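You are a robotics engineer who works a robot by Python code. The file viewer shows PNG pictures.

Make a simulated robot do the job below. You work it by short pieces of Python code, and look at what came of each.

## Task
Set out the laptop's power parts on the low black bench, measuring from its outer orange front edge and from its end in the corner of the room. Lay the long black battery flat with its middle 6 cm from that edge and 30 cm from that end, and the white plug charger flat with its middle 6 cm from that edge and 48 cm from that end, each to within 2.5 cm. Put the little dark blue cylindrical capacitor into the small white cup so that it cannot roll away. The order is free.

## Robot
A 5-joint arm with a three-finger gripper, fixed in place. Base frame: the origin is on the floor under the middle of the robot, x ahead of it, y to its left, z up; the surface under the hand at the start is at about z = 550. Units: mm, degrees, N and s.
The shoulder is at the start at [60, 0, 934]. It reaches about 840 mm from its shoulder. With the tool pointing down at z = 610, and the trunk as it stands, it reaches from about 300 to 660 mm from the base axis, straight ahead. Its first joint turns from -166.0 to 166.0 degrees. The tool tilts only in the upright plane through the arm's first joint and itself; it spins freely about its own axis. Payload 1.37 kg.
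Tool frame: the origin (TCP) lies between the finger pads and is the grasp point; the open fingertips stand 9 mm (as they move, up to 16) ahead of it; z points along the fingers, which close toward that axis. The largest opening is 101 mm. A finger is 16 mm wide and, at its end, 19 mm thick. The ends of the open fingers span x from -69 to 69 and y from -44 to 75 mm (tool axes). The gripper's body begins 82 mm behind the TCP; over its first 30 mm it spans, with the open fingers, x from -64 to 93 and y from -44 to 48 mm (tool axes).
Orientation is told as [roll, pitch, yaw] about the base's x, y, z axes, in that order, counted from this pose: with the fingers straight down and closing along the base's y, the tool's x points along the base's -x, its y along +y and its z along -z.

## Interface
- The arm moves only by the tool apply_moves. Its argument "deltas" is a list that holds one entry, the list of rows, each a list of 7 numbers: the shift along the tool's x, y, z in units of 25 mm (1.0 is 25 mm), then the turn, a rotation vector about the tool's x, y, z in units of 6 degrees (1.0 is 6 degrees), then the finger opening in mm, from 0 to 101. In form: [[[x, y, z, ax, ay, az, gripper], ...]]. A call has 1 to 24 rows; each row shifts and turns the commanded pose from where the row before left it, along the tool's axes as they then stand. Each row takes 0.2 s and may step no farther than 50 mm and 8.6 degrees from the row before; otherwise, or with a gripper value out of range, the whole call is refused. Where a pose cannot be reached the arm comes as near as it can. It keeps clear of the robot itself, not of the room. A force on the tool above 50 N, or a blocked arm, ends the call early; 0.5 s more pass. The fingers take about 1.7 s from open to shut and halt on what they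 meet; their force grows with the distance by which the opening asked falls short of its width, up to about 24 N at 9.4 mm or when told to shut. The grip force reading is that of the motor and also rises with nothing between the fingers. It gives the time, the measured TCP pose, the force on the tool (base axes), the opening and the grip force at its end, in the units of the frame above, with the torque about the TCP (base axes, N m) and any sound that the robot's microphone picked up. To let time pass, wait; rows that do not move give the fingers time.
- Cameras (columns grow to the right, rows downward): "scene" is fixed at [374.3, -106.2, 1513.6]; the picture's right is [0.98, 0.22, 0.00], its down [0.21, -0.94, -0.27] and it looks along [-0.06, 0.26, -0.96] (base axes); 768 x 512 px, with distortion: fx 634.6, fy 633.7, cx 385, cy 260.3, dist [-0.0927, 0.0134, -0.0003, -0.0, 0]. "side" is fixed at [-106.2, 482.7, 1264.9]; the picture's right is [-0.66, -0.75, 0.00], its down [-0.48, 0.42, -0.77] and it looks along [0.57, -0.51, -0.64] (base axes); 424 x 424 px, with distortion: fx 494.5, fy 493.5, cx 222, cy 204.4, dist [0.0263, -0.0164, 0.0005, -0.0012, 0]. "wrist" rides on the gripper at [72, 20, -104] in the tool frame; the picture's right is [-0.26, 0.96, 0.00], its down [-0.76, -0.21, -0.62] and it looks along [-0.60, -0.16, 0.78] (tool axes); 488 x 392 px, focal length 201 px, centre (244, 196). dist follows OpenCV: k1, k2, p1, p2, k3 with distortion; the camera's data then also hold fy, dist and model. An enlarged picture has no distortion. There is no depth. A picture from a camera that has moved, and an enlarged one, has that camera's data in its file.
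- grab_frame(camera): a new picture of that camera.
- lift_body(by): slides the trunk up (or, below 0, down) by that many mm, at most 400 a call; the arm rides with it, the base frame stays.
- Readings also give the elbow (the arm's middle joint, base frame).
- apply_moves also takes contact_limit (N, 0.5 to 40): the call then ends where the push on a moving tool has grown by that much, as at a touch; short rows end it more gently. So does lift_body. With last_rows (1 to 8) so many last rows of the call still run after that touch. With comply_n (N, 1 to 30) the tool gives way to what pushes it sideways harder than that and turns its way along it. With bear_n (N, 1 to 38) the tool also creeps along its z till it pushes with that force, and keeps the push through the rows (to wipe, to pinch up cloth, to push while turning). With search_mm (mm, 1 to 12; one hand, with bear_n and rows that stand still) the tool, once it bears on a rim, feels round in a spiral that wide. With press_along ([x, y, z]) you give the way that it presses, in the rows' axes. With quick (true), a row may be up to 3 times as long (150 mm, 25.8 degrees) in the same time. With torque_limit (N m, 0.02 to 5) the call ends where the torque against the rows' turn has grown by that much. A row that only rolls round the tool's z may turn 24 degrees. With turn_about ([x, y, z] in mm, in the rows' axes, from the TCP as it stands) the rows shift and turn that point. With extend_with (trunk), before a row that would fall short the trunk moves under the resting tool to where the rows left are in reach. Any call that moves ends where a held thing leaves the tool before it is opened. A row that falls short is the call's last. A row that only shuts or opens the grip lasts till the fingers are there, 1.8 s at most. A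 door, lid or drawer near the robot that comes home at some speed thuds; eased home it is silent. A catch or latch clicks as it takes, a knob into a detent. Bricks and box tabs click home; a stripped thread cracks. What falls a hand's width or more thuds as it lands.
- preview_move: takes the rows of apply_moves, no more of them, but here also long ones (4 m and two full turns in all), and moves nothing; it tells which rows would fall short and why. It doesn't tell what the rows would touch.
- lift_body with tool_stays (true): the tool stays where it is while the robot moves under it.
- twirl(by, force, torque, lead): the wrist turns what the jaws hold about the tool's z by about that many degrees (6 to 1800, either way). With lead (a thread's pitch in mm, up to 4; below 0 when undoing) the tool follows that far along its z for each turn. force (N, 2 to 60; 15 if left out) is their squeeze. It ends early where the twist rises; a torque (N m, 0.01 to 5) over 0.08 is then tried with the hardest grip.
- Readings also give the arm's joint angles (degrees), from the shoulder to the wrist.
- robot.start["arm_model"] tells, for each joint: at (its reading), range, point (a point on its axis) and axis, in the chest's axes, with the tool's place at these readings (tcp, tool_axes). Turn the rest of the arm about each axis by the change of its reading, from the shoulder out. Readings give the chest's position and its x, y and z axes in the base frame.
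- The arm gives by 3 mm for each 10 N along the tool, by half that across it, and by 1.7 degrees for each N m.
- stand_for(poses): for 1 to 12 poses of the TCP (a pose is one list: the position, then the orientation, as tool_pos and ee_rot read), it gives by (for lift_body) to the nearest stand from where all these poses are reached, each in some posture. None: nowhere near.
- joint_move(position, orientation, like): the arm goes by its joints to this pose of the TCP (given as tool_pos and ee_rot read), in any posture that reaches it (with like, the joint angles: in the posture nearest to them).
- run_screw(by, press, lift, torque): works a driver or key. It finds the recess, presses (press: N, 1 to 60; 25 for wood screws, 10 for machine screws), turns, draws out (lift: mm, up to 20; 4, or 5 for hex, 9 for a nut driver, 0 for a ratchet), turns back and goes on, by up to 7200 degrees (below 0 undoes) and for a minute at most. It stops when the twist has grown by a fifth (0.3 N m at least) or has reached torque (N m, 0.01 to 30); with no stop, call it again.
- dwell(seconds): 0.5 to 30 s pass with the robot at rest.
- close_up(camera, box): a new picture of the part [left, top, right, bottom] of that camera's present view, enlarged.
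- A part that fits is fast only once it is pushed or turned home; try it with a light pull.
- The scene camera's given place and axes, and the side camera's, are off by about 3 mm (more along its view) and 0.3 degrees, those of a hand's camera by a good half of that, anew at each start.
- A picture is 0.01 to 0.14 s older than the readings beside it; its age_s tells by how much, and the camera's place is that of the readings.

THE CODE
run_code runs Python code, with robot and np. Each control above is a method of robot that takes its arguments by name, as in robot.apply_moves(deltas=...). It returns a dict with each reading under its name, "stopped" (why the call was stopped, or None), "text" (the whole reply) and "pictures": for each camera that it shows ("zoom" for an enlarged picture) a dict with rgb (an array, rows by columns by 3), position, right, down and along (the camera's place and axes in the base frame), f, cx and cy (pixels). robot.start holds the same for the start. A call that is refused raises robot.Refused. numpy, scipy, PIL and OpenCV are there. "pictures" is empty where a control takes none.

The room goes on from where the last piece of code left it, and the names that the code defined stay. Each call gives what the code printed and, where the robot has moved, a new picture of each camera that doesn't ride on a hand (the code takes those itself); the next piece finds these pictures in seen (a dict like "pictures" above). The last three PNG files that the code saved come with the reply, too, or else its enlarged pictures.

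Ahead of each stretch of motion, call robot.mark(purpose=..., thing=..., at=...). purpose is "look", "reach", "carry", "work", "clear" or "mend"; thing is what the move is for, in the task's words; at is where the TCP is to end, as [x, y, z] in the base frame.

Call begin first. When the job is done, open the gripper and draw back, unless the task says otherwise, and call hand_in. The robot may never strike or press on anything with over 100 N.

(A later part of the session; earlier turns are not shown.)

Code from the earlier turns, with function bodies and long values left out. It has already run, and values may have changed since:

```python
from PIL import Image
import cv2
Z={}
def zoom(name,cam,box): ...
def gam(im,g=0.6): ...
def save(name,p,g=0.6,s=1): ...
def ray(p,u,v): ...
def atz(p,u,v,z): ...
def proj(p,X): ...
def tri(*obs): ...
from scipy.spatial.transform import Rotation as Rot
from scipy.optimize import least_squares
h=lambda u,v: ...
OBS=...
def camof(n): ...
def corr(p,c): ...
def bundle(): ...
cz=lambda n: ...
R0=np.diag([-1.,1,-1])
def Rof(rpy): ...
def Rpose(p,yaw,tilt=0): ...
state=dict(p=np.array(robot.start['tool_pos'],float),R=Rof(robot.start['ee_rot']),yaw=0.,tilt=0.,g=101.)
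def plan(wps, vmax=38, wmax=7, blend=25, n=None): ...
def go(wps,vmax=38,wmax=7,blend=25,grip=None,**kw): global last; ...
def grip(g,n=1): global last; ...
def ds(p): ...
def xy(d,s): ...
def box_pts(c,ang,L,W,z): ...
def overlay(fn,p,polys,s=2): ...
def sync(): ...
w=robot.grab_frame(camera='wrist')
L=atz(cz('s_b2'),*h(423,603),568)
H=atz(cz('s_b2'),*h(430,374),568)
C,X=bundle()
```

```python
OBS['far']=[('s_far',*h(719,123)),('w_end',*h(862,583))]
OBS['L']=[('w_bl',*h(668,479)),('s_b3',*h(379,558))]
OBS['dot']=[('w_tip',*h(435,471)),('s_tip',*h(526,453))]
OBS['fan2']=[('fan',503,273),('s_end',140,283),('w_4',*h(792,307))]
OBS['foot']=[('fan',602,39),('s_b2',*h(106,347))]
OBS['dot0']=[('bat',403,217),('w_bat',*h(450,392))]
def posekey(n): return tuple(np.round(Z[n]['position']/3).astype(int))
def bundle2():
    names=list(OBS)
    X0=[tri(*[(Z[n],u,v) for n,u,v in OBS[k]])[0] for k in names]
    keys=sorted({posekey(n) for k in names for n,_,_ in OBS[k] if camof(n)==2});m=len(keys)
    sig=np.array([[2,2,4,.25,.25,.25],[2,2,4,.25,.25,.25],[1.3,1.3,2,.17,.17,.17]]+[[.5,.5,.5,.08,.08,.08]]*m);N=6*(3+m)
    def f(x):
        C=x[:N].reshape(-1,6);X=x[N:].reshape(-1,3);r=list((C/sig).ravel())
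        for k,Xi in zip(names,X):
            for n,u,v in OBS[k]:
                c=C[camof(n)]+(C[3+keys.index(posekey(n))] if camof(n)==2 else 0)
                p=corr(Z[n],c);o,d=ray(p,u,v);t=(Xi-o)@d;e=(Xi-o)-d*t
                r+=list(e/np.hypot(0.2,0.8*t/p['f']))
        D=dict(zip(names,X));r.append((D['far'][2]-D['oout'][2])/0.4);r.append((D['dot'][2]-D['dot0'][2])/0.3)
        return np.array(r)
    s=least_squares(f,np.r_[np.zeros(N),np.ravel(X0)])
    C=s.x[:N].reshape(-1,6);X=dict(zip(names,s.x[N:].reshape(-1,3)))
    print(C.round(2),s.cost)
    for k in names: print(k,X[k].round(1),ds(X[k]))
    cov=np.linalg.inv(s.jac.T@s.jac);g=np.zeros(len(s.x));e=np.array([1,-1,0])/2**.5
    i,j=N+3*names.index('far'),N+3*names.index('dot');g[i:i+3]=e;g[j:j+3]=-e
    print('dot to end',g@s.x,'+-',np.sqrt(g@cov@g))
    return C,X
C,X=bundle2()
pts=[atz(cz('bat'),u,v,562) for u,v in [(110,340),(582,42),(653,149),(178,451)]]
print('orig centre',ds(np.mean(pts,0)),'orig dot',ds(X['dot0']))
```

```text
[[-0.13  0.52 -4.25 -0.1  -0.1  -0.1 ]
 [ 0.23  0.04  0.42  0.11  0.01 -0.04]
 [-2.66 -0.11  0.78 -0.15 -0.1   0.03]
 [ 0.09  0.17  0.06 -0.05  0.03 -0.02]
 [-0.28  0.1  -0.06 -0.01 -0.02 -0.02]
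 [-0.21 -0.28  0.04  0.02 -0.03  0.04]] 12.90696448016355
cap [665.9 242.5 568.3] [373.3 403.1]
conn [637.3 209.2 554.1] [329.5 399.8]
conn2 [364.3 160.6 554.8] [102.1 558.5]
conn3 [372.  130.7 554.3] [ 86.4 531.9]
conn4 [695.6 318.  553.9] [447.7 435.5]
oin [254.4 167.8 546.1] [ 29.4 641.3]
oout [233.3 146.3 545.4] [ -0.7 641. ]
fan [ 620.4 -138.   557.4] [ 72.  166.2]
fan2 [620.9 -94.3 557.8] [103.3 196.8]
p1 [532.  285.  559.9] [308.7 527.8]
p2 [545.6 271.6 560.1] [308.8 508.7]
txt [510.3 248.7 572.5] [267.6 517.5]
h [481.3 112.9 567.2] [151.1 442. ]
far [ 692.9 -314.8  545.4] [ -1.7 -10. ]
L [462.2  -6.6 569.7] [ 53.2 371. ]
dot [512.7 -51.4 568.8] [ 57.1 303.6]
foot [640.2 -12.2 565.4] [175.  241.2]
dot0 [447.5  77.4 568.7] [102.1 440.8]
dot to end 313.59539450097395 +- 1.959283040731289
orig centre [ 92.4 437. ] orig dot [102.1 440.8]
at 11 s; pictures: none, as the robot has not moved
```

```python
def tcp_from_cam(p):
    Bt=Rof(robot.start['ee_rot']).T@np.array([robot.start['pictures']['wrist'][k] for k in ('right','down','along')]).T
    pt=Rof(robot.start['ee_rot']).T@(robot.start['pictures']['wrist']['position']-np.array(robot.start['tool_pos']))
    R=np.array([p[k] for k in ('right','down','along')]).T@Bt.T
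    return p['position']-R@pt,R
pT,RT=tcp_from_cam(Z['w_tip']);print(pT)
state.update(p=pT.copy(),yaw=-105.1,tilt=0)
G=xy(64.5,312)
robot.mark(purpose='mend',thing='long black battery',at=[float(G[0]),float(G[1]),565.5])
rows,st=plan([(*G,591,-102.5,0,90)],n=7)
for q in rows:q[6]=90.
state.update(st)
rows2,st=plan([(*G,565.5,-102.5,0,90)],vmax=10)
last=robot.apply_moves(deltas=[rows+rows2],contact_limit=6);state.update(st);print(G,last['text'])
w=robot.grab_frame(camera='wrist')['pictures']['wrist'];Z['w_5']=w
save('a',w,s=2)
save('b',zoom('s_b4','side',[175,180,255,260]),s=2)
```

```text
[521.69938112 -40.20688778 591.74919828]
[511.99107166 -40.27429688] time: 14.0
tool_pos: [512.0, -42.1, 565.6]
ee_rot: [0.0, 0.0, -102.8]
contact_force: [0.0, -0.4, 1.3]
torque: [0.0, 0.01, 0.01]
finger_gap: 88.0
gripper_force: 0.7
joint angles: [5.4, 67.2, 0.0, 91.4, 0.0, 21.5, 97.4]
elbow: [384.4, -31.2, 1031.2]
joints allow a turn about the tool's z of: [70.0, -270.0]
trunk travel left (down, up): [-333.0, 257.0]
chest position: [0.5, 0.5, 934.7]
chest axes: [[1.0, 0.0, -0.0004], [0.0, 1.0, -0.0006], [0.0004, 0.0006, 1.0]]
s_b4 (424, 424, 3) {'position': array([-106.2,  482.7, 1264.9]), 'right': array([-0.6649, -0.7469,  0.    ]), 'down': array([-0.4768,  0.4244, -0.7697]), 'along': array([ 0.5749, -0.5118, -0.6384]), 'f': 2617.7, 'cx': 248.9, 'cy': 129.3, 'age_s': 0.139}
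at 14 s; pictures: scene, side, a.png, b.png
```

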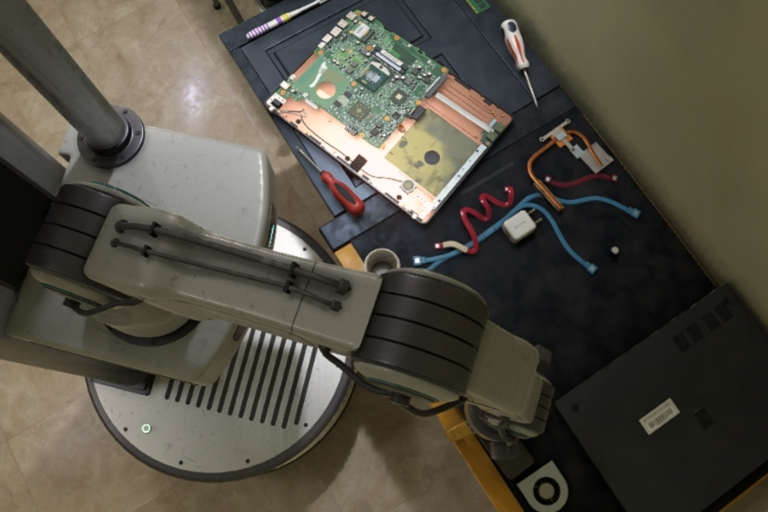

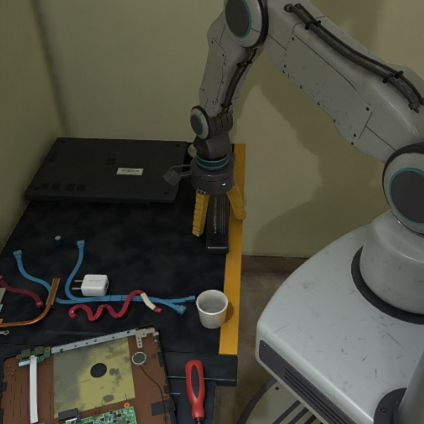

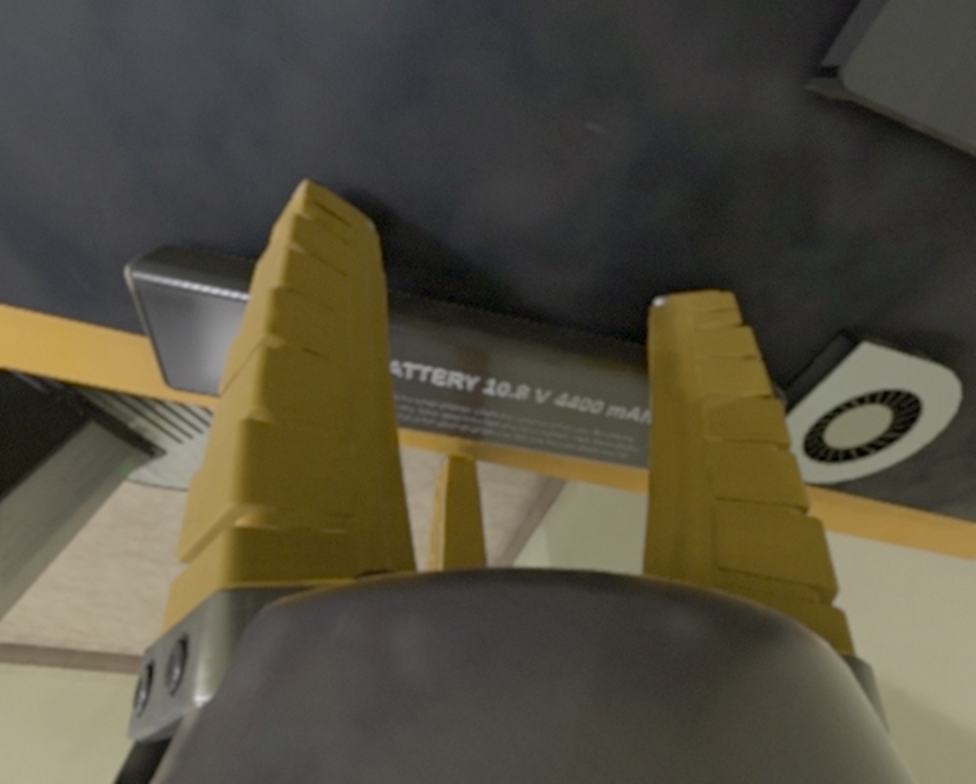

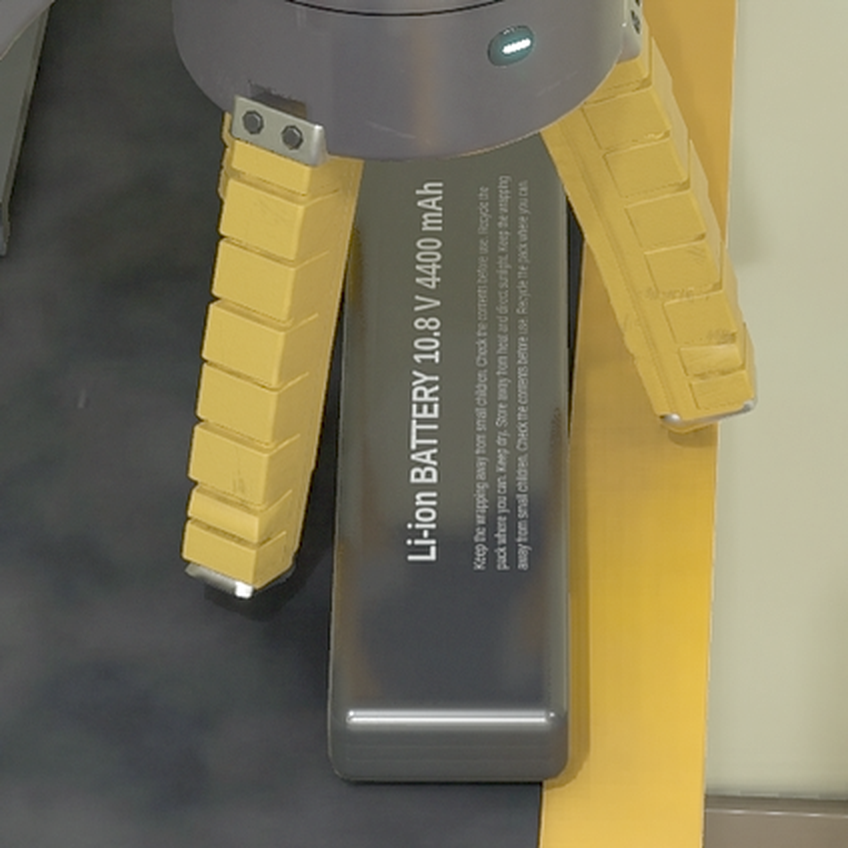

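```python
grip(0);sync()
p0=state['p'].copy();state['yaw']=last['ee_rot'][2]
p1=p0+np.array([10.6,-2.1,0])
robot.mark(purpose='mend',thing='long black battery',at=[float(v) for v in p1])
go([(p0[0],p0[1],p0[2]+4.5,-102.8,0,0),(p1[0],p1[1],p1[2]+4.5,-105,0,0),(*p1,-105,0,0)],vmax=4,blend=4)
save('a',zoom('b3','scene',[470,430,590,510]))
save('b',zoom('s_b5','side',[175,180,255,260]),s=2)
```

```text
time: 16.1
tool_pos: [511.9, -41.7, 566.1]
ee_rot: [0.0, 0.0, -102.4]
contact_force: [-1.4, -2.0, 3.2]
mean force: [-0.57, 0.07, 0.79]
torque: [-0.07, 0.0, -0.01]
finger_gap: 62.4
gripper_force: 22.4
joint angles: [5.3, 67.2, 0.0, 91.4, 0.0, 21.5, 97.1]
elbow: [381.2, -31.6, 1029.7]
joints allow a turn about the tool's z of: [70.0, -270.0]
trunk travel left (down, up): [-333.0, 257.0]
chest position: [0.2, 0.5, 934.7]
chest axes: [[1.0, -0.0001, -0.0001], [0.0001, 1.0, -0.0005], [0.0001, 0.0005, 1.0]]
7 rows; aim [522.5 -43.8 566.1]
time: 17.9
tool_pos: [522.0, -42.5, 565.9]
ee_rot: [0.1, 0.0, -104.9]
contact_force: [0.8, 1.3, 3.5]
torque: [-0.01, 0.01, -0.03]
finger_gap: 62.1
gripper_force: 22.2
joint angles: [5.3, 68.1, 0.0, 88.3, 0.0, 23.7, 99.6]
elbow: [384.1, -31.5, 1028.8]
joints allow a turn about the tool's z of: [70.0, -270.0]
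trunk travel left (down, up): [-333.0, 257.0]
chest position: [0.4, 0.5, 934.8]
chest axes: [[1.0, 0.0, -0.0003], [0.0, 1.0, -0.0006], [0.0003, 0.0006, 1.0]]
b3 (512, 768, 3) {'position': array([ 374.3, -106.2, 1513.6]), 'right': array([0.9756, 0.2196, 0.    ]), 'down': array([ 0.2117, -0.9404, -0.2662]), 'along': array([-0.0585,  0.2597, -0.9639]), 'f': 3824.8, 'cx': -507.9, 'cy': -1033.4, 'age_s': 0.12}
s_b5 (424, 424, 3) {'position': array([-106.2,  482.7, 1264.9]), 'right': array([-0.6649, -0.7469,  0.    ]), 'down': array([-0.4768,  0.4244, -0.7697]), 'along': array([ 0.5749, -0.5118, -0.6384]), 'f': 2617.7, 'cx': 248.9, 'cy': 129.3, 'age_s': 0.113}
at 18 s; pictures: scene, side, a.png, b.png
```

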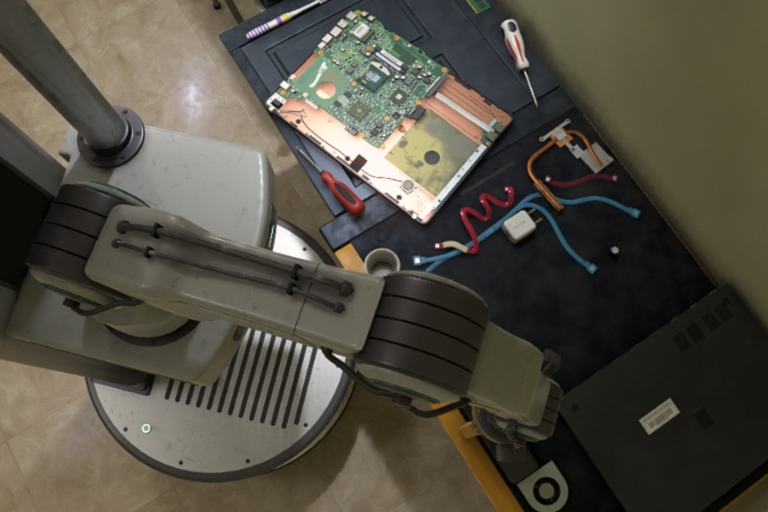

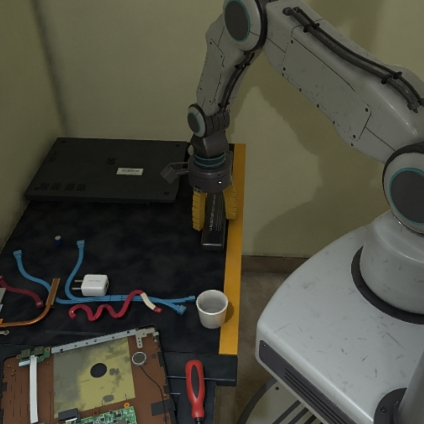

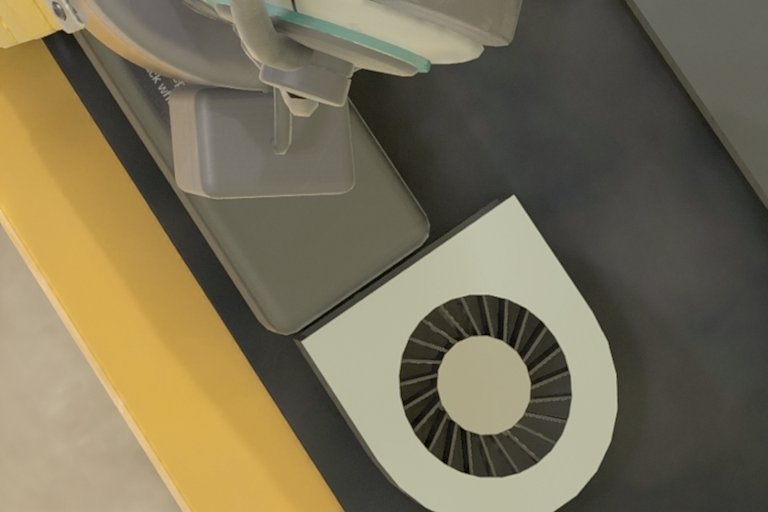

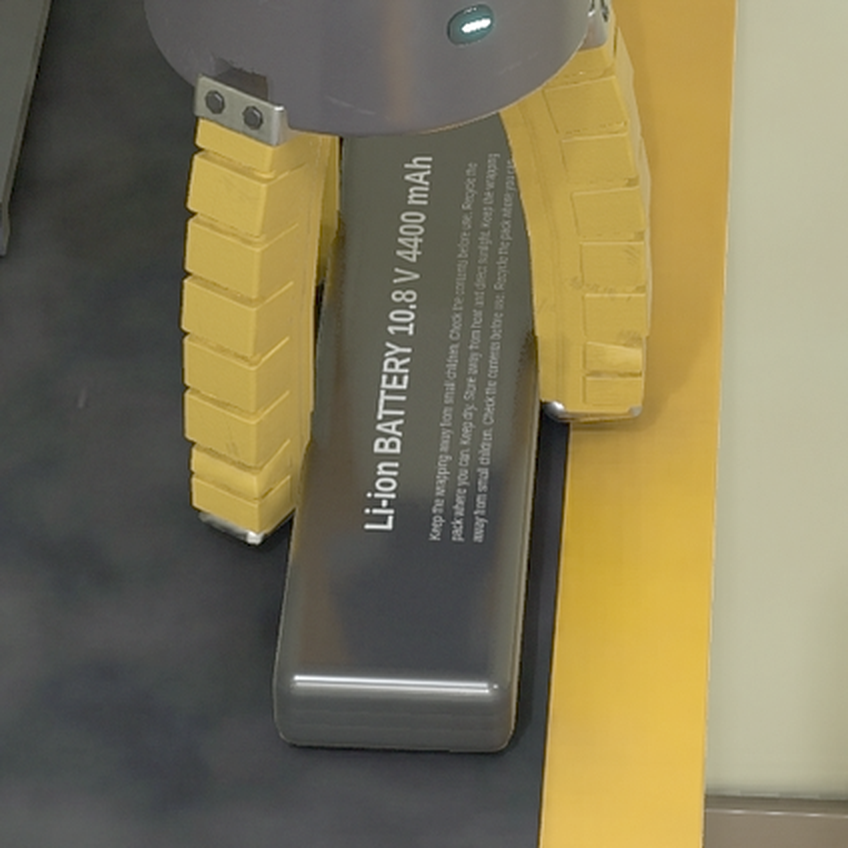

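```python
def ds2(p): return ds(p)+np.array([1.2,10.])
def xy2(d,s): return xy(d-1.2,s-10)
print('L',ds2(atz(cz('s_b5'),*h(389,528),569)),'was',ds2(atz(cz('s_b4'),*h(432,558),569)))
print('fan',ds2(atz(cz('b3'),514,195,557.8)),ds2(X['fan2']))
print('bat end',[ds2(atz(cz('b3'),u,v,565)) for u,v in [(283,341),(435,231)]])
# charger outline
cc=X['txt'];print(cc,np.degrees(np.arctan2(*(X['p1']-X['p2'])[[1,0]])))
overlay('a',cz('chg'),[box_pts(cc,45,46,38,z) for z in (550,570)],s=1)
overlay('b',cz('s_chg'),[box_pts(cc,45,46,38,z) for z in (550,570)])
# single finger profile, near side face (plane 8 mm toward the side camera)
def prof(name,pT,yaw,pix,off=8):
    a=np.radians(yaw-30);er=np.array([np.cos(a),np.sin(a),0]);n=np.array([er[1],-er[0],0])
    out=[]
    for u,v in pix:
        o,d=ray(cz(name),*h(u,v));t=(off-(o-pT)@n)/(d@n);P=o+t*d-pT
        out.append((round(P@er,1),round(-P[2],1)))
    return out
print('gap62',prof('s_b5',np.array(last['tool_pos']),-104.9,[(541,403),(556,422),(640,420),(645,410),(536,340)]))
print('gap88',prof('s_b4',np.array([512,-42.1,565.6]),-102.8,[(660,415),(680,433),(757,412)]))
print('gap~22',prof('s_tip',pT,-105.1,[(482,352),(500,405),(688,447),(705,432),(527,200)]))
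print('cable',tri((cz('chg'),176,268),(cz('s_chg'),*h(608,510))), tri((cz('w_chg'),*h(286,160)),(cz('s_chg'),*h(609,505))))
```

```text
L [ 63.4 372.2] was [ 54.4 380.4]
fan [104.5 206.9] [104.5 206.8]
bat end [array([ 37.8, 210.6]), array([ 82.4, 211.5])]
[510.25461791 248.67824369 572.52941852] 135.36954569436713
gap62 [(np.float64(35.0), np.float64(7.3)), (np.float64(38.2), np.float64(12.4)), (np.float64(55.4), np.float64(11.0)), (np.float64(56.4), np.float64(8.2)), (np.float64(33.9), np.float64(-9.6))]
gap88 [(np.float64(52.5), np.float64(4.3)), (np.float64(56.7), np.float64(9.1)), (np.float64(72.2), np.float64(3.1))]
gap~22 [(np.float64(10.9), np.float64(2.8)), (np.float64(12.5), np.float64(9.1)), (np.float64(30.0), np.float64(13.4)), (np.float64(31.6), np.float64(11.4)), (np.float64(15.2), np.float64(-15.6))]
cable (array([470.7, 241.7, 556.1]), [np.float64(0.1), np.float64(0.1)]) (array([467.6, 242.2, 559.5]), [np.float64(0.9), np.float64(0.9)])
at 18 s; pictures: a.png, b.png
```

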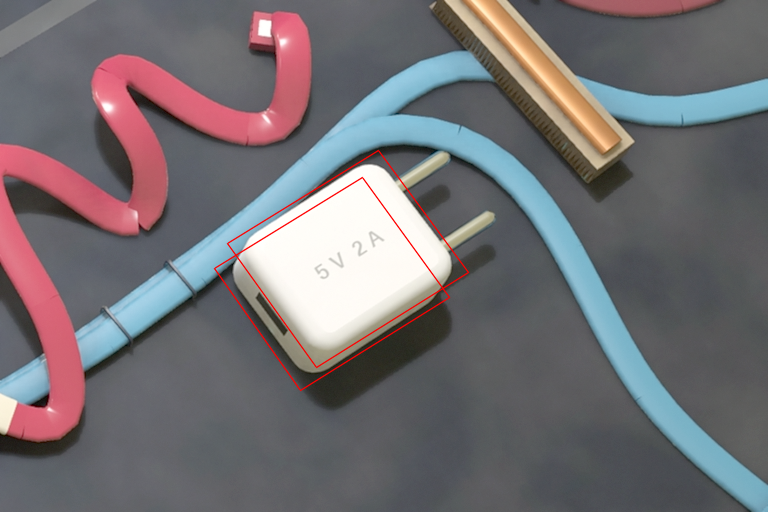

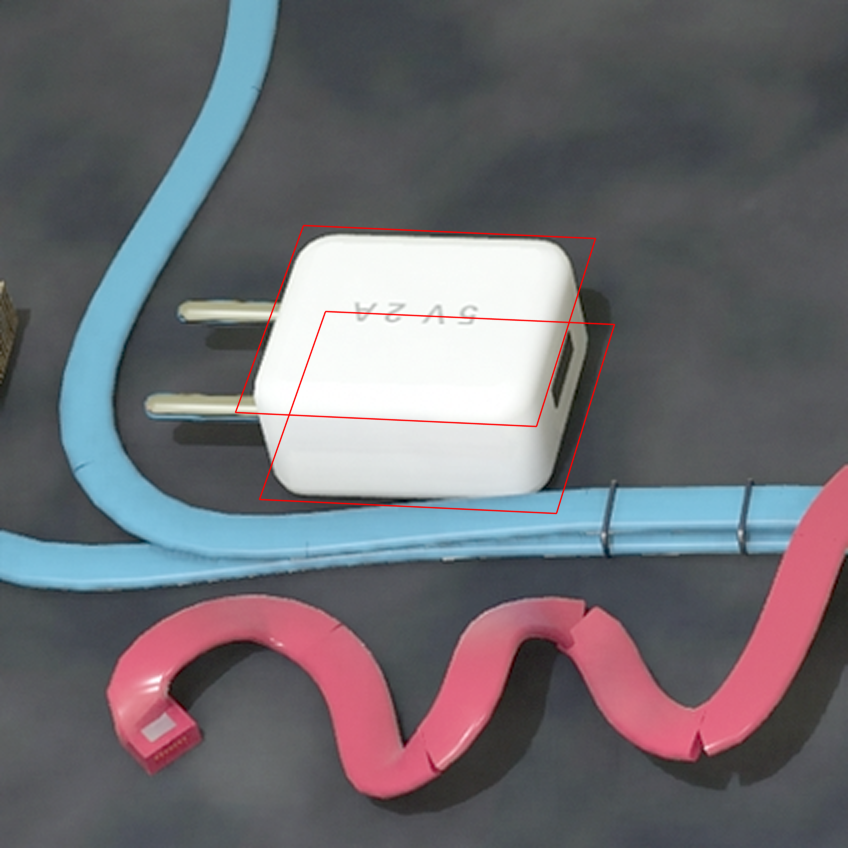

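```python
for nm,o in dict(kink=[('chg',137,221),('s_chg',*h(580,622)),('w_chg',*h(330,98))],
                 seam=[('chg',248,128),('s_chg',*h(318,640))],
                 kink2=[('chg',3,165),('s_chg',*h(703,730))],
                 plug=[('chg',265,28),('s_chg',*h(156,727)),('w_chg',*h(591,126))],
                 blueseam=[('chg',459,131),('s_chg',*h(82,466))]).items():
    P,e=tri(*[(cz(n),u,v) for n,u,v in o]);print(nm,P,e,ds(P)-ds(cc))
def ortho(p,c,z,half=70,k=6):
    g=np.arange(-half,half,1/k);D,S=np.meshgrid(g,-g)
    P=np.stack([c[0]+(D-S)/2**.5,c[1]+(D+S)/2**.5,np.full_like(D,z)],-1)-p['position']
    zc=P@p['along'];u=p['cx']+p['f']*(P@p['right'])/zc;v=p['cy']+p['f']*(P@p['down'])/zc
    return cv2.remap(gam(p['rgb']),(u-.5).astype('f4'),(v-.5).astype('f4'),cv2.INTER_LINEAR)
im=ortho(cz('chg'),cc,557)
for col,s0,a0 in [((255,0,0),-5.6,90),((0,255,0),5.6,-90)]:
    for a in np.radians(a0+np.array([0,120,240])):
        e=np.array([np.cos(a),np.sin(a)]);t=np.array([-e[1],e[0]])
        q=np.array([np.array([0,s0])+e*r+t*w for r,w in [(24,8),(56,8),(56,-8),(24,-8)]])
        cv2.polylines(im,[np.c_[(q[:,0]+70)*6,(70-q[:,1])*6].astype(np.int32)],True,col,1)
Image.fromarray(im).save('a.png')
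print('chest',tri((robot.start['pictures']['scene'],272,205),(robot.start['pictures']['side'],263,342)))
for tilt in (12,13,14,15,16,17,18):
    p=[665.9,242.5,568];e=Rot.from_matrix(Rpose(p,-68,tilt)@R0.T).as_euler('xyz',degrees=True)
    print(tilt,robot.stand_for(poses=[[*p,*map(float,e)]])['text'])
```

```text
kink [459.5 254.4 549.7] [np.float64(0.3), np.float64(0.6), np.float64(0.5)] [-31.9  40. ]
seam [482.7 285.2 550.2] [np.float64(0.3), np.float64(0.3)] [ 6.3 45.4]
kink2 [422.1 255.9 562.5] [np.float64(0.9), np.float64(0.9)] [-57.2  67.5]
plug [481.7 311.8 552.6] [np.float64(0.0), np.float64(0.6), np.float64(0.6)] [24.4 64.9]
blueseam [535.1 295.7 551.6] [np.float64(0.3), np.float64(0.3)] [50.8 15.7]
chest (array([155.6, 166.1, 679.1]), [np.float64(5.6), np.float64(5.6)])
12 by: None
13 by: None
14 by: None
15 by: None
16 by: None
17 by: None
18 by: None
at 18 s; pictures: scene, side, a.png
```

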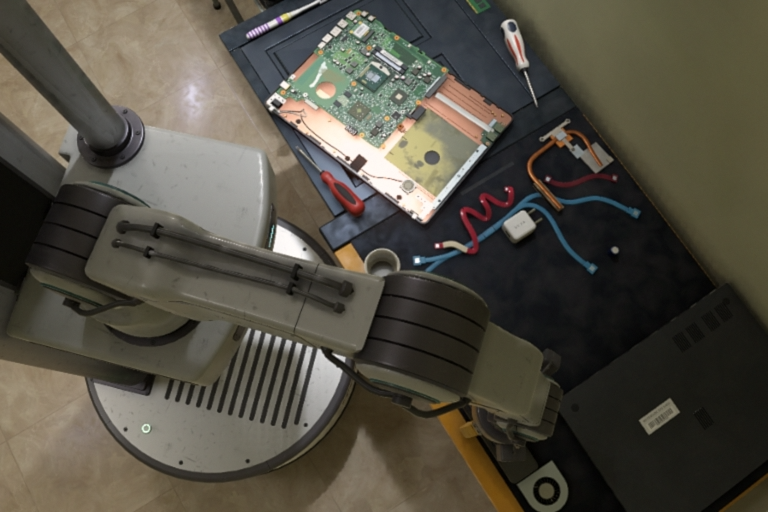

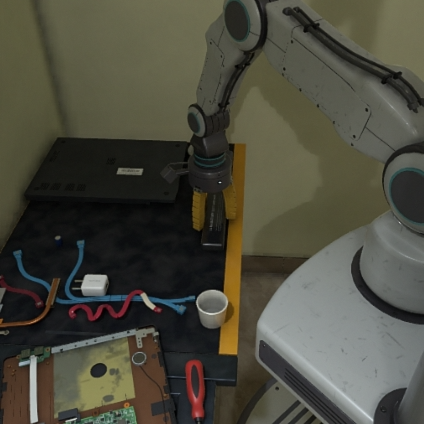

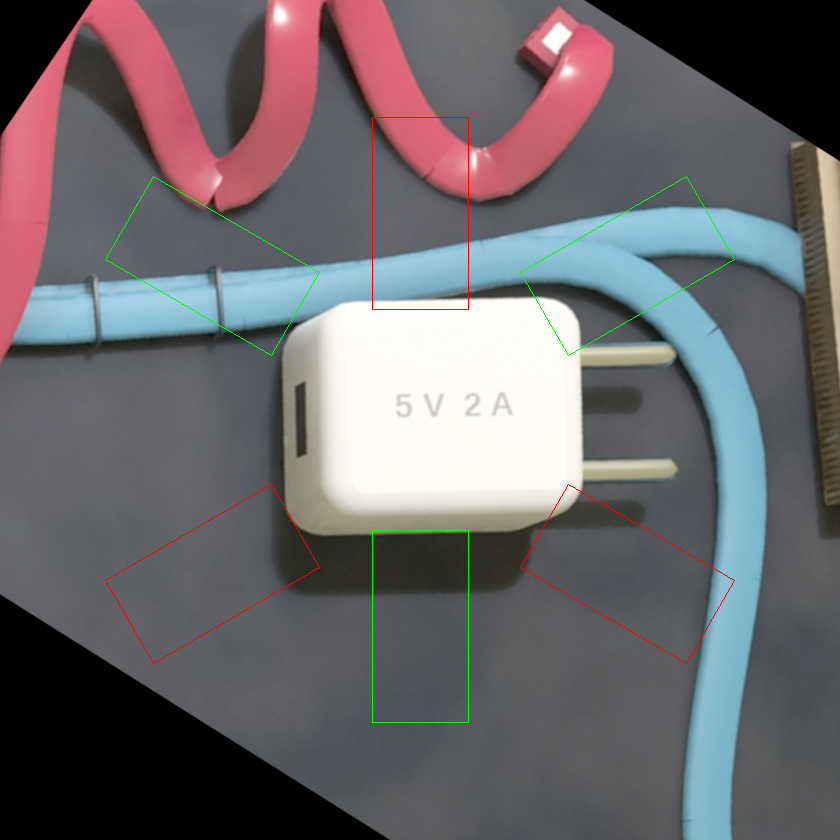

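```python
sync();state['yaw']=-104.9
for tilt in (14,15,16,17,18,20,22,25,30):
    p=[665.9,242.5,568];e=Rot.from_matrix(Rpose(p,-68,tilt)@R0.T).as_euler('xyz',degrees=True)
    rows,_=plan([(522,-42,620,-105,0,0),(600,216,620,-68,tilt,0),(*p,-68,tilt,0)],n=8)
    print(tilt,robot.stand_for(poses=[[*p,*map(float,e)]])['text'],'|',robot.preview_move(deltas=[rows])['text'])
```

```text
14 by: None | would fall short: row 8 (row 8: the arm is stretched; short by 8.0 mm and 0.0 degrees; the last pose is in reach with the trunk moved by -50.0 mm; with extend_with the robot looks for a place from which the rows are in reach)
15 by: None | would fall short: row 8 (row 8: the arm is stretched; short by 5.0 mm and 0.0 degrees; the last pose is in reach with the trunk moved by -50.0 mm; with extend_with the robot looks for a place from which the rows are in reach)
16 by: None | every row is in reach
17 by: None | every row is in reach
18 by: None | every row is in reach
20 by: -100.0 | every row is in reach
22 by: -100.0 | every row is in reach
25 by: -100.0 | every row is in reach
30 by: -100.0 | every row is in reach
at 18 s; pictures: scene, side
```

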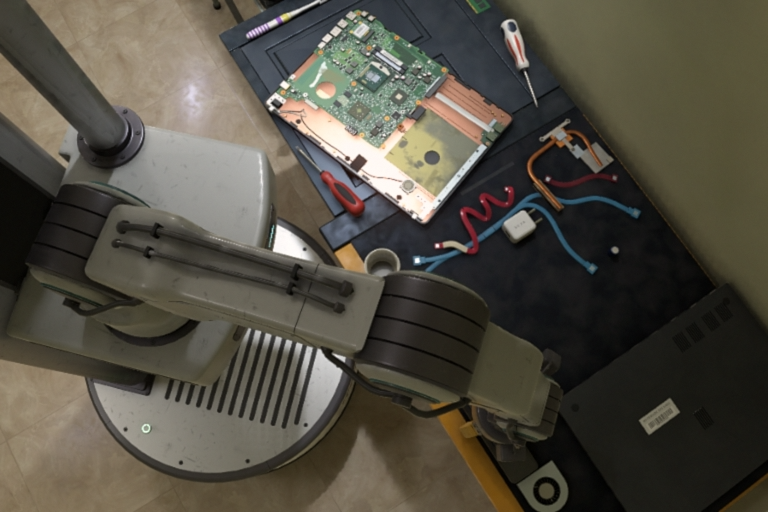

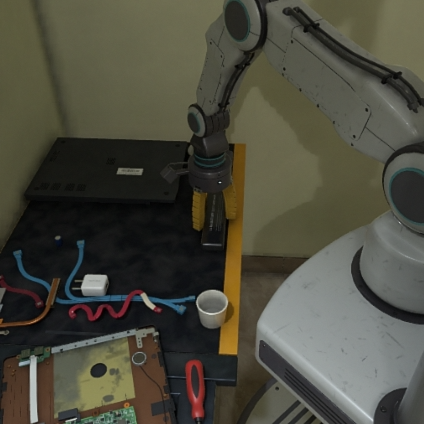

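```python
robot.mark(purpose='clear',thing='long black battery',at=[522.0,-42.5,566.0])
grip(80);sync()
robot.mark(purpose='reach',thing='white plug charger',at=[514.2,244.7,571.0])
p=state['p']
go([(p[0],p[1],635,-105,0,80),(514.2,244.7,635,-75,0,68),(514.2,244.7,600,-75,0,68)],vmax=36,blend=30)
w=robot.grab_frame(camera='wrist')['pictures']['wrist'];Z['w_6']=w
save('a',w,s=2)
zoom('w_c6','wrist',[170,110,330,238])
overlay('b',cz('w_c6'),[box_pts(cc,45,46,36,z) for z in (549,572.5)])
save('c',zoom('s_c6','side',[50,235,140,325]),g=.8,s=2)
```

```text
time: 19.1
tool_pos: [523.4, -42.8, 565.1]
ee_rot: [0.0, 0.0, -104.9]
contact_force: [-0.3, -0.1, 0.9]
mean force: [0.02, -0.39, -0.41]
torque: [-0.03, 0.03, 0.02]
finger_gap: 78.8
gripper_force: 1.6
joint angles: [5.3, 68.1, 0.0, 88.2, 0.0, 23.8, 99.7]
elbow: [384.1, -31.5, 1028.8]
joints allow a turn about the tool's z of: [70.0, -270.0]
trunk travel left (down, up): [-333.0, 257.0]
chest position: [0.4, 0.5, 934.7]
chest axes: [[1.0, 0.0, -0.0004], [0.0, 1.0, -0.0006], [0.0004, 0.0006, 1.0]]
13 rows; aim [514.2 244.7 600. ]
time: 22.7
tool_pos: [512.8, 243.9, 596.5]
ee_rot: [-0.2, 0.1, -75.5]
contact_force: [0.4, 0.0, -0.7]
torque: [0.02, 0.0, 0.01]
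finger_gap: 67.4
gripper_force: 2.8
joint angles: [-28.1, 69.4, 0.0, 73.2, 0.0, 37.6, 103.6]
elbow: [346.7, 155.3, 1019.8]
joints allow a turn about the tool's z of: [60.0, -270.0]
trunk travel left (down, up): [-333.0, 257.0]
chest position: [0.4, 1.3, 934.7]
chest axes: [[1.0, 0.0, -0.0003], [0.0, 1.0, -0.0014], [0.0003, 0.0014, 1.0]]
w_c6 (392, 488, 3) {'position': array([516.4, 318.3, 702.3]), 'right': array([ 0.9999, -0.0154, -0.0015]), 'down': array([-0.0111, -0.7825,  0.6226]), 'along': array([-0.0107, -0.6225, -0.7825]), 'f': 612.8, 'cx': 225.7, 'cy': 263.1, 'age_s': 0.123}
s_c6 (424, 424, 3) {'position': array([-106.2,  482.7, 1264.9]), 'right': array([-0.6649, -0.7469,  0.    ]), 'down': array([-0.4768,  0.4244, -0.7697]), 'along': array([ 0.5749, -0.5118, -0.6384]), 'f': 2332.6, 'cx': 808.4, 'cy': -144.2, 'age_s': 0.127}
at 23 s; pictures: scene, side, a.png, b.png, c.png
```

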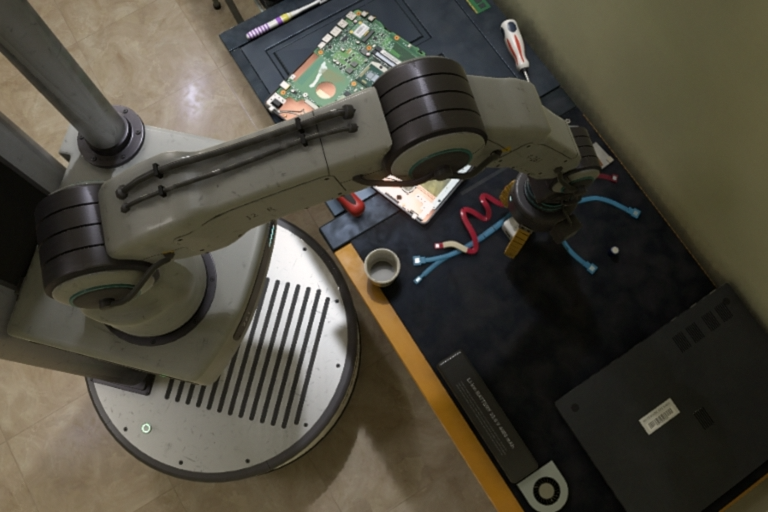

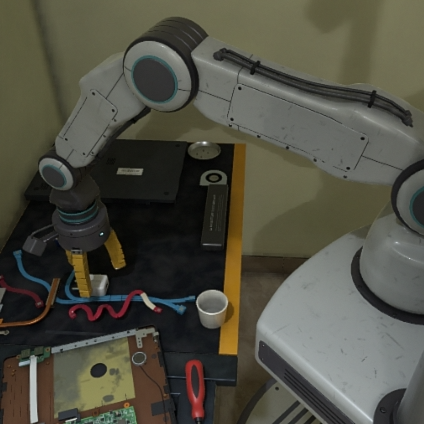

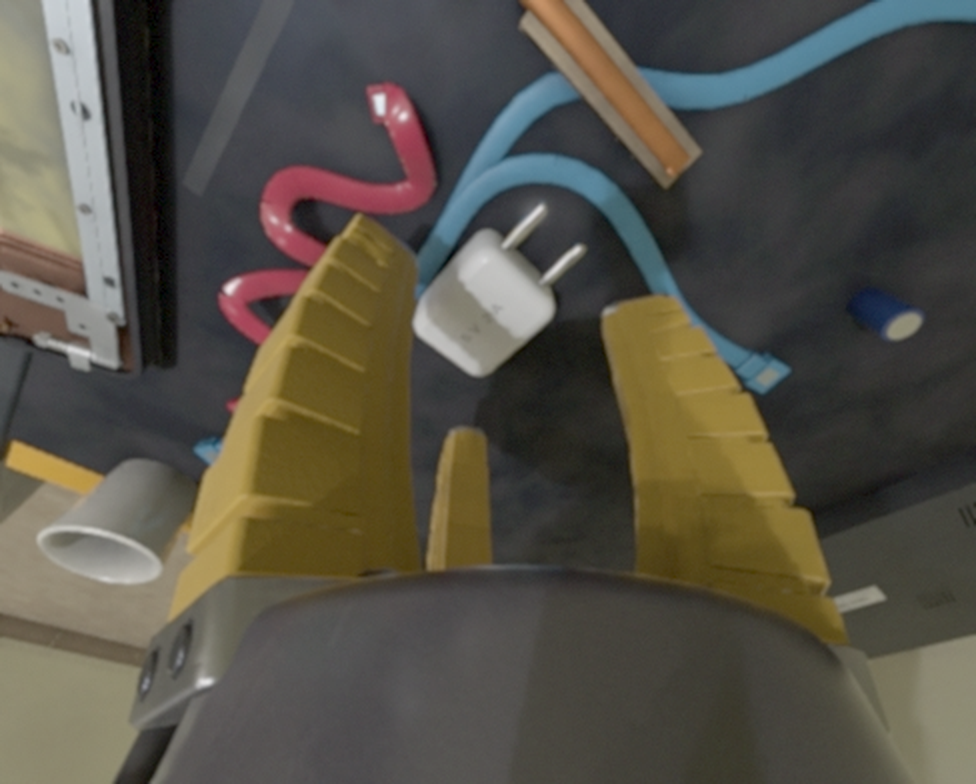

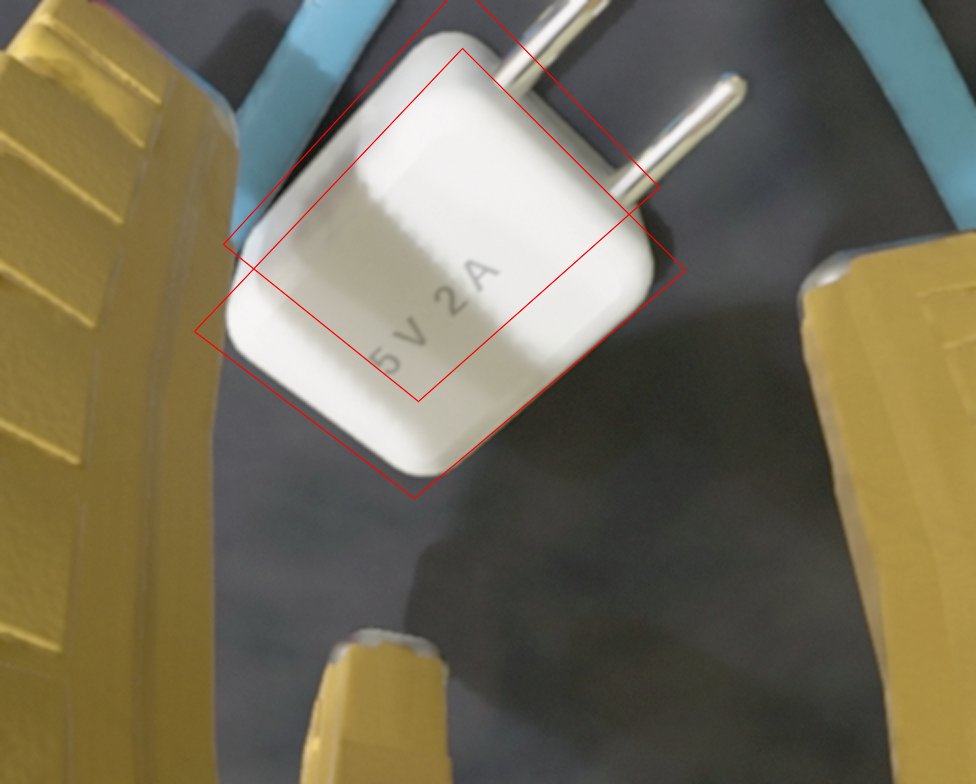

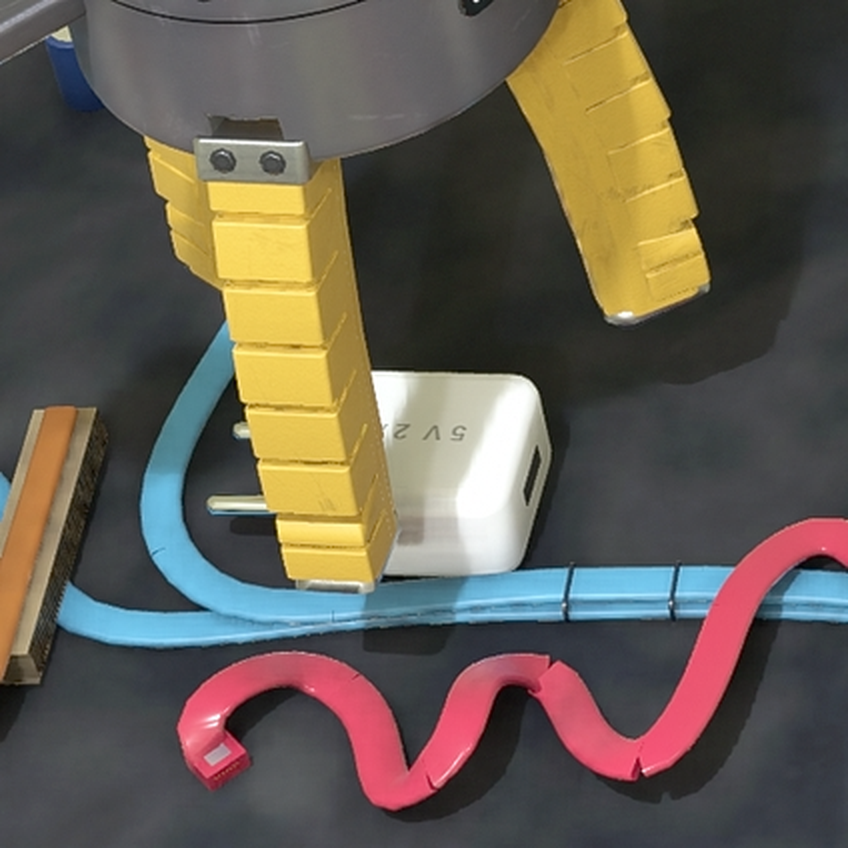

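```python
PT=np.array([72,20,-104.])
Bt=Rof(robot.start['ee_rot']).T@np.array([robot.start['pictures']['wrist'][k] for k in ('right','down','along')]).T
def tcp_from_cam(p):
    R=np.array([p[k] for k in ('right','down','along')]).T@Bt.T
    return p['position']-R@PT,R
for n,t in [('w_chg',[243.8,289.6,836.3]),('w_1',[433.9,79.8,625.2]),('w_2',[435.6,81.4,567.5]),('w_3',[520.8,-42.1,590.6]),('w_5',[512,-42.1,565.6]),('w_6',[512.8,243.9,596.5])]:
    print(n,tcp_from_cam(Z[n])[0].round(1),(tcp_from_cam(Z[n])[0]-t).round(1))
save('a',zoom('w_cap6','wrist',[408,125,488,189]),s=2)
save('b',zoom('w_cup6','wrist',[0,212,110,300]),s=2)
save('c',zoom('b6','scene',[410,340,620,512]))
```

```text
w_chg [244.9 290.2 836.8] [1.1 0.6 0.5]
w_1 [434.2  80.  625.8] [0.3 0.2 0.6]
w_2 [434.2  80.5 568.4] [-1.4 -0.9  0.9]
w_3 [520.7 -40.5 592.4] [-0.1  1.6  1.8]
w_5 [511.7 -42.3 566.3] [-0.3 -0.2  0.7]
w_6 [514.8 243.4 598.4] [ 2.  -0.5  1.9]
w_cap6 (392, 488, 3) {'position': array([516.4, 318.3, 702.3]), 'right': array([ 0.9999, -0.0154, -0.0015]), 'down': array([-0.0111, -0.7825,  0.6226]), 'along': array([-0.0107, -0.6225, -0.7825]), 'f': 1225.6, 'cx': -1000.4, 'cy': 433.9, 'age_s': 0.123}
w_cup6 (392, 488, 3) {'position': array([516.4, 318.3, 702.3]), 'right': array([ 0.9999, -0.0154, -0.0015]), 'down': array([-0.0111, -0.7825,  0.6226]), 'along': array([-0.0107, -0.6225, -0.7825]), 'f': 891.3, 'cx': 1082.5, 'cy': -70.2, 'age_s': 0.123}
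b6 (512, 768, 3) {'position': array([ 374.3, -106.2, 1513.6]), 'right': array([0.9756, 0.2196, 0.    ]), 'down': array([ 0.2117, -0.9404, -0.2662]), 'along': array([-0.0585,  0.2597, -0.9639]), 'f': 1811.7, 'cx': 3.1, 'cy': -228.4, 'age_s': 0.133}
at 23 s; pictures: a.png, b.png, c.png
```

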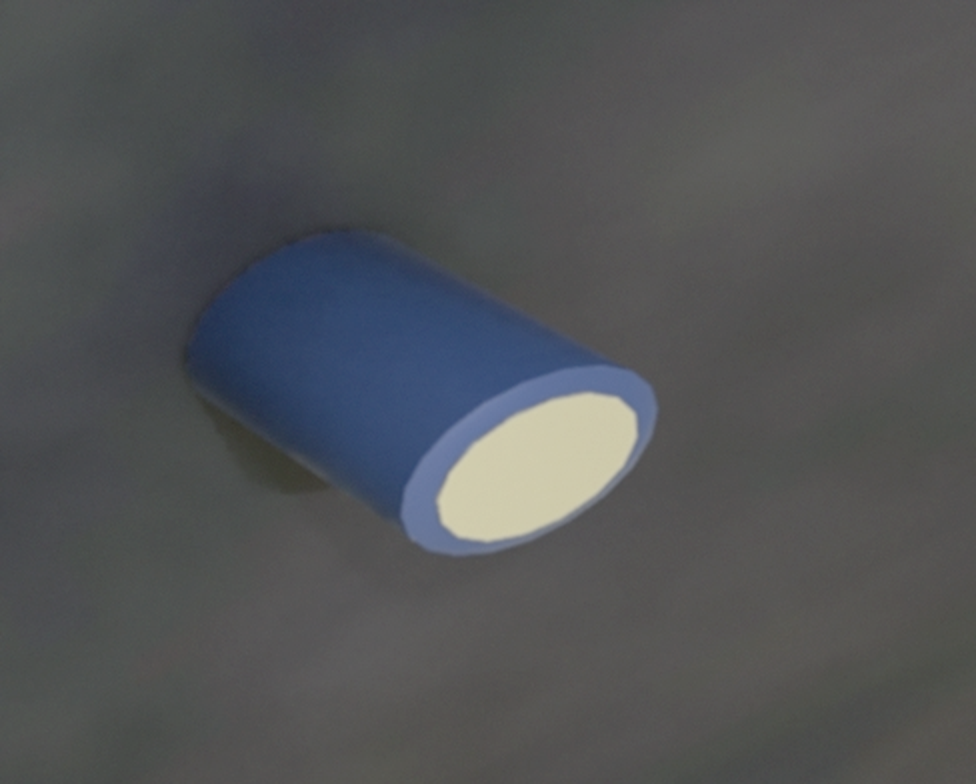

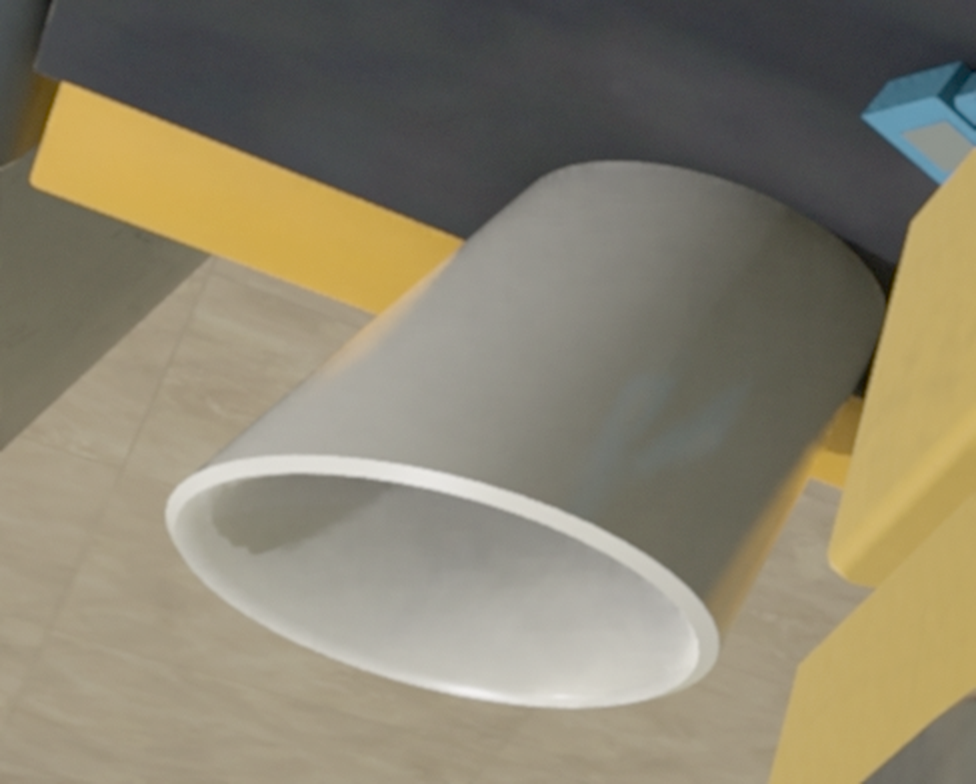

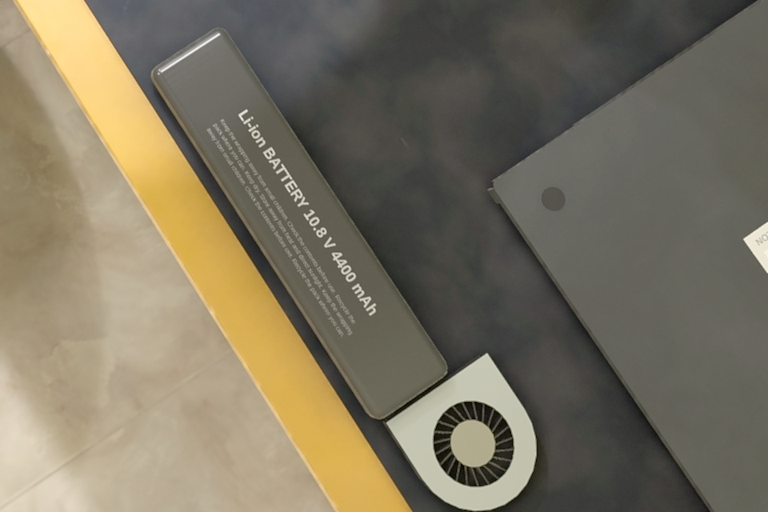

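```python
OBS['cap'].append(('w_cap6',*h(538,467)))
OBS['txt'].append(('w_c6',*h(433,316)))
OBS['oout'].append(('w_cup6',*h(29,184)))
OBS['p2'].append(('w_c6',*h(742,78)))
C,X=bundle2()
print('battery',ds2(np.mean([atz(cz('b6'),u,v,562) for u,v in [(147,73),(222,24),(451,372),(377,424)]],0)))
def sync():
    p,R=tcp_from_cam(robot.grab_frame(camera='wrist')['pictures']['wrist'])
    state['p']=.75*(p-[0,0,.5])+.25*np.array(last['tool_pos']);state['R']=Rof(last['ee_rot'])
sync()
cc=X['txt'];G=cc[:2]+5.6*np.array([1,-1])/2**.5;print(G)
r=go([(*G,570.5,-75,0,68)],vmax=10,contact_limit=5)
if not r['stopped']: grip(38,1)
save('a',zoom('w_c7','wrist',[170,110,330,238]),g=.8,s=2)
save('b',zoom('s_c7','side',[50,235,140,325]),g=.8,s=2)
```

```text
[[-0.07  0.38 -3.47 -0.08 -0.09 -0.08]
 [ 0.74 -0.43  2.2   0.12 -0.03  0.04]
 [-2.78 -0.12  0.65 -0.22 -0.08  0.11]
 [-0.04  0.39  0.08 -0.08  0.01 -0.04]
 [-0.17  0.1  -0.23 -0.01 -0.   -0.01]
 [-0.06 -0.48  0.17  0.04  0.    0.02]
 [-0.14 -0.02  0.03 -0.   -0.02  0.06]] 15.364435946062128
cap [665.1 242.  570.5] [372.4 403.3]
conn [636.6 208.9 556.3] [328.8 400. ]
conn2 [364.4 160.6 556.6] [102.2 558.5]
conn3 [372.1 130.8 556. ] [ 86.5 531.9]
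conn4 [694.8 317.3 556.2] [446.6 435.6]
oin [254.7 167.9 547.9] [ 29.7 641.1]
oout [233.6 146.4 547.6] [-3.000e-01  6.408e+02]
fan [ 619.7 -137.4  559. ] [ 72.  167.2]
fan2 [620.2 -93.7 559.5] [103.2 197.7]
p1 [531.7 284.5 562. ] [308.1 527.7]
p2 [545.2 271.1 562.3] [308.1 508.7]
txt [509.9 248.3 574.5] [267.1 517.5]
h [481.  113.  569.1] [150.9 442.3]
far [ 691.5 -313.1  547.5] [-1.5 -7.8]
L [462.6  -6.7 570.6] [ 53.4 370.7]
dot [512.8 -51.3 569.9] [ 57.3 303.6]
foot [639.5 -11.9 567.3] [174.7 242. ]
dot0 [447.3  77.7 569.8] [102.2 441.1]
dot to end 311.4084889415849 +- 1.635524509345365
battery [ 60.3 313.3]
[513.8926825  244.34230964]
5 rows; aim [513.9 244.3 570.5]
time: 24.3
tool_pos: [512.5, 244.8, 571.9]
ee_rot: [0.0, 0.0, -74.8]
contact_force: [0.2, 0.2, -0.6]
torque: [-0.02, -0.02, 0.01]
finger_gap: 67.4
gripper_force: 2.8
joint angles: [-28.4, 72.6, 0.0, 71.8, 0.0, 35.6, 103.1]
elbow: [351.3, 156.4, 1001.8]
joints allow a turn about the tool's z of: [60.0, -270.0]
trunk travel left (down, up): [-333.0, 257.0]
chest position: [0.4, 1.4, 934.7]
chest axes: [[1.0, 0.0, -0.0003], [0.0, 1.0, -0.0015], [0.0003, 0.0015, 1.0]]
time: 25.9
tool_pos: [512.3, 246.8, 573.4]
ee_rot: [0.0, 0.0, -74.8]
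contact_force: [0.5, 1.4, 2.6]
mean force: [0.14, 0.33, 0.84]
torque: [0.01, -0.01, 0.0]
finger_gap: 40.9
gripper_force: 13.7
joint angles: [-28.4, 72.7, 0.0, 71.6, 0.0, 35.7, 103.1]
elbow: [351.3, 156.4, 1001.8]
joints allow a turn about the tool's z of: [60.0, -270.0]
trunk travel left (down, up): [-333.0, 257.0]
chest position: [0.2, 1.3, 934.7]
chest axes: [[1.0, 0.0, -0.0001], [0.0, 1.0, -0.0014], [0.0001, 0.0014, 1.0]]
w_c7 (392, 488, 3) {'position': array([512.4, 321. , 676.5]), 'right': array([ 1.e+00, -2.e-04, -5.e-04]), 'down': array([ 1.000e-04, -7.835e-01,  6.214e-01]), 'along': array([-4.000e-04, -6.214e-01, -7.835e-01]), 'f': 612.8, 'cx': 225.7, 'cy': 263.1, 'age_s': 0.117}
s_c7 (424, 424, 3) {'position': array([-106.2,  482.7, 1264.9]), 'right': array([-0.6649, -0.7469,  0.    ]), 'down': array([-0.4768,  0.4244, -0.7697]), 'along': array([ 0.5749, -0.5118, -0.6384]), 'f': 2332.6, 'cx': 808.4, 'cy': -144.2, 'age_s': 0.121}
at 26 s; pictures: scene, side, a.png, b.png
```

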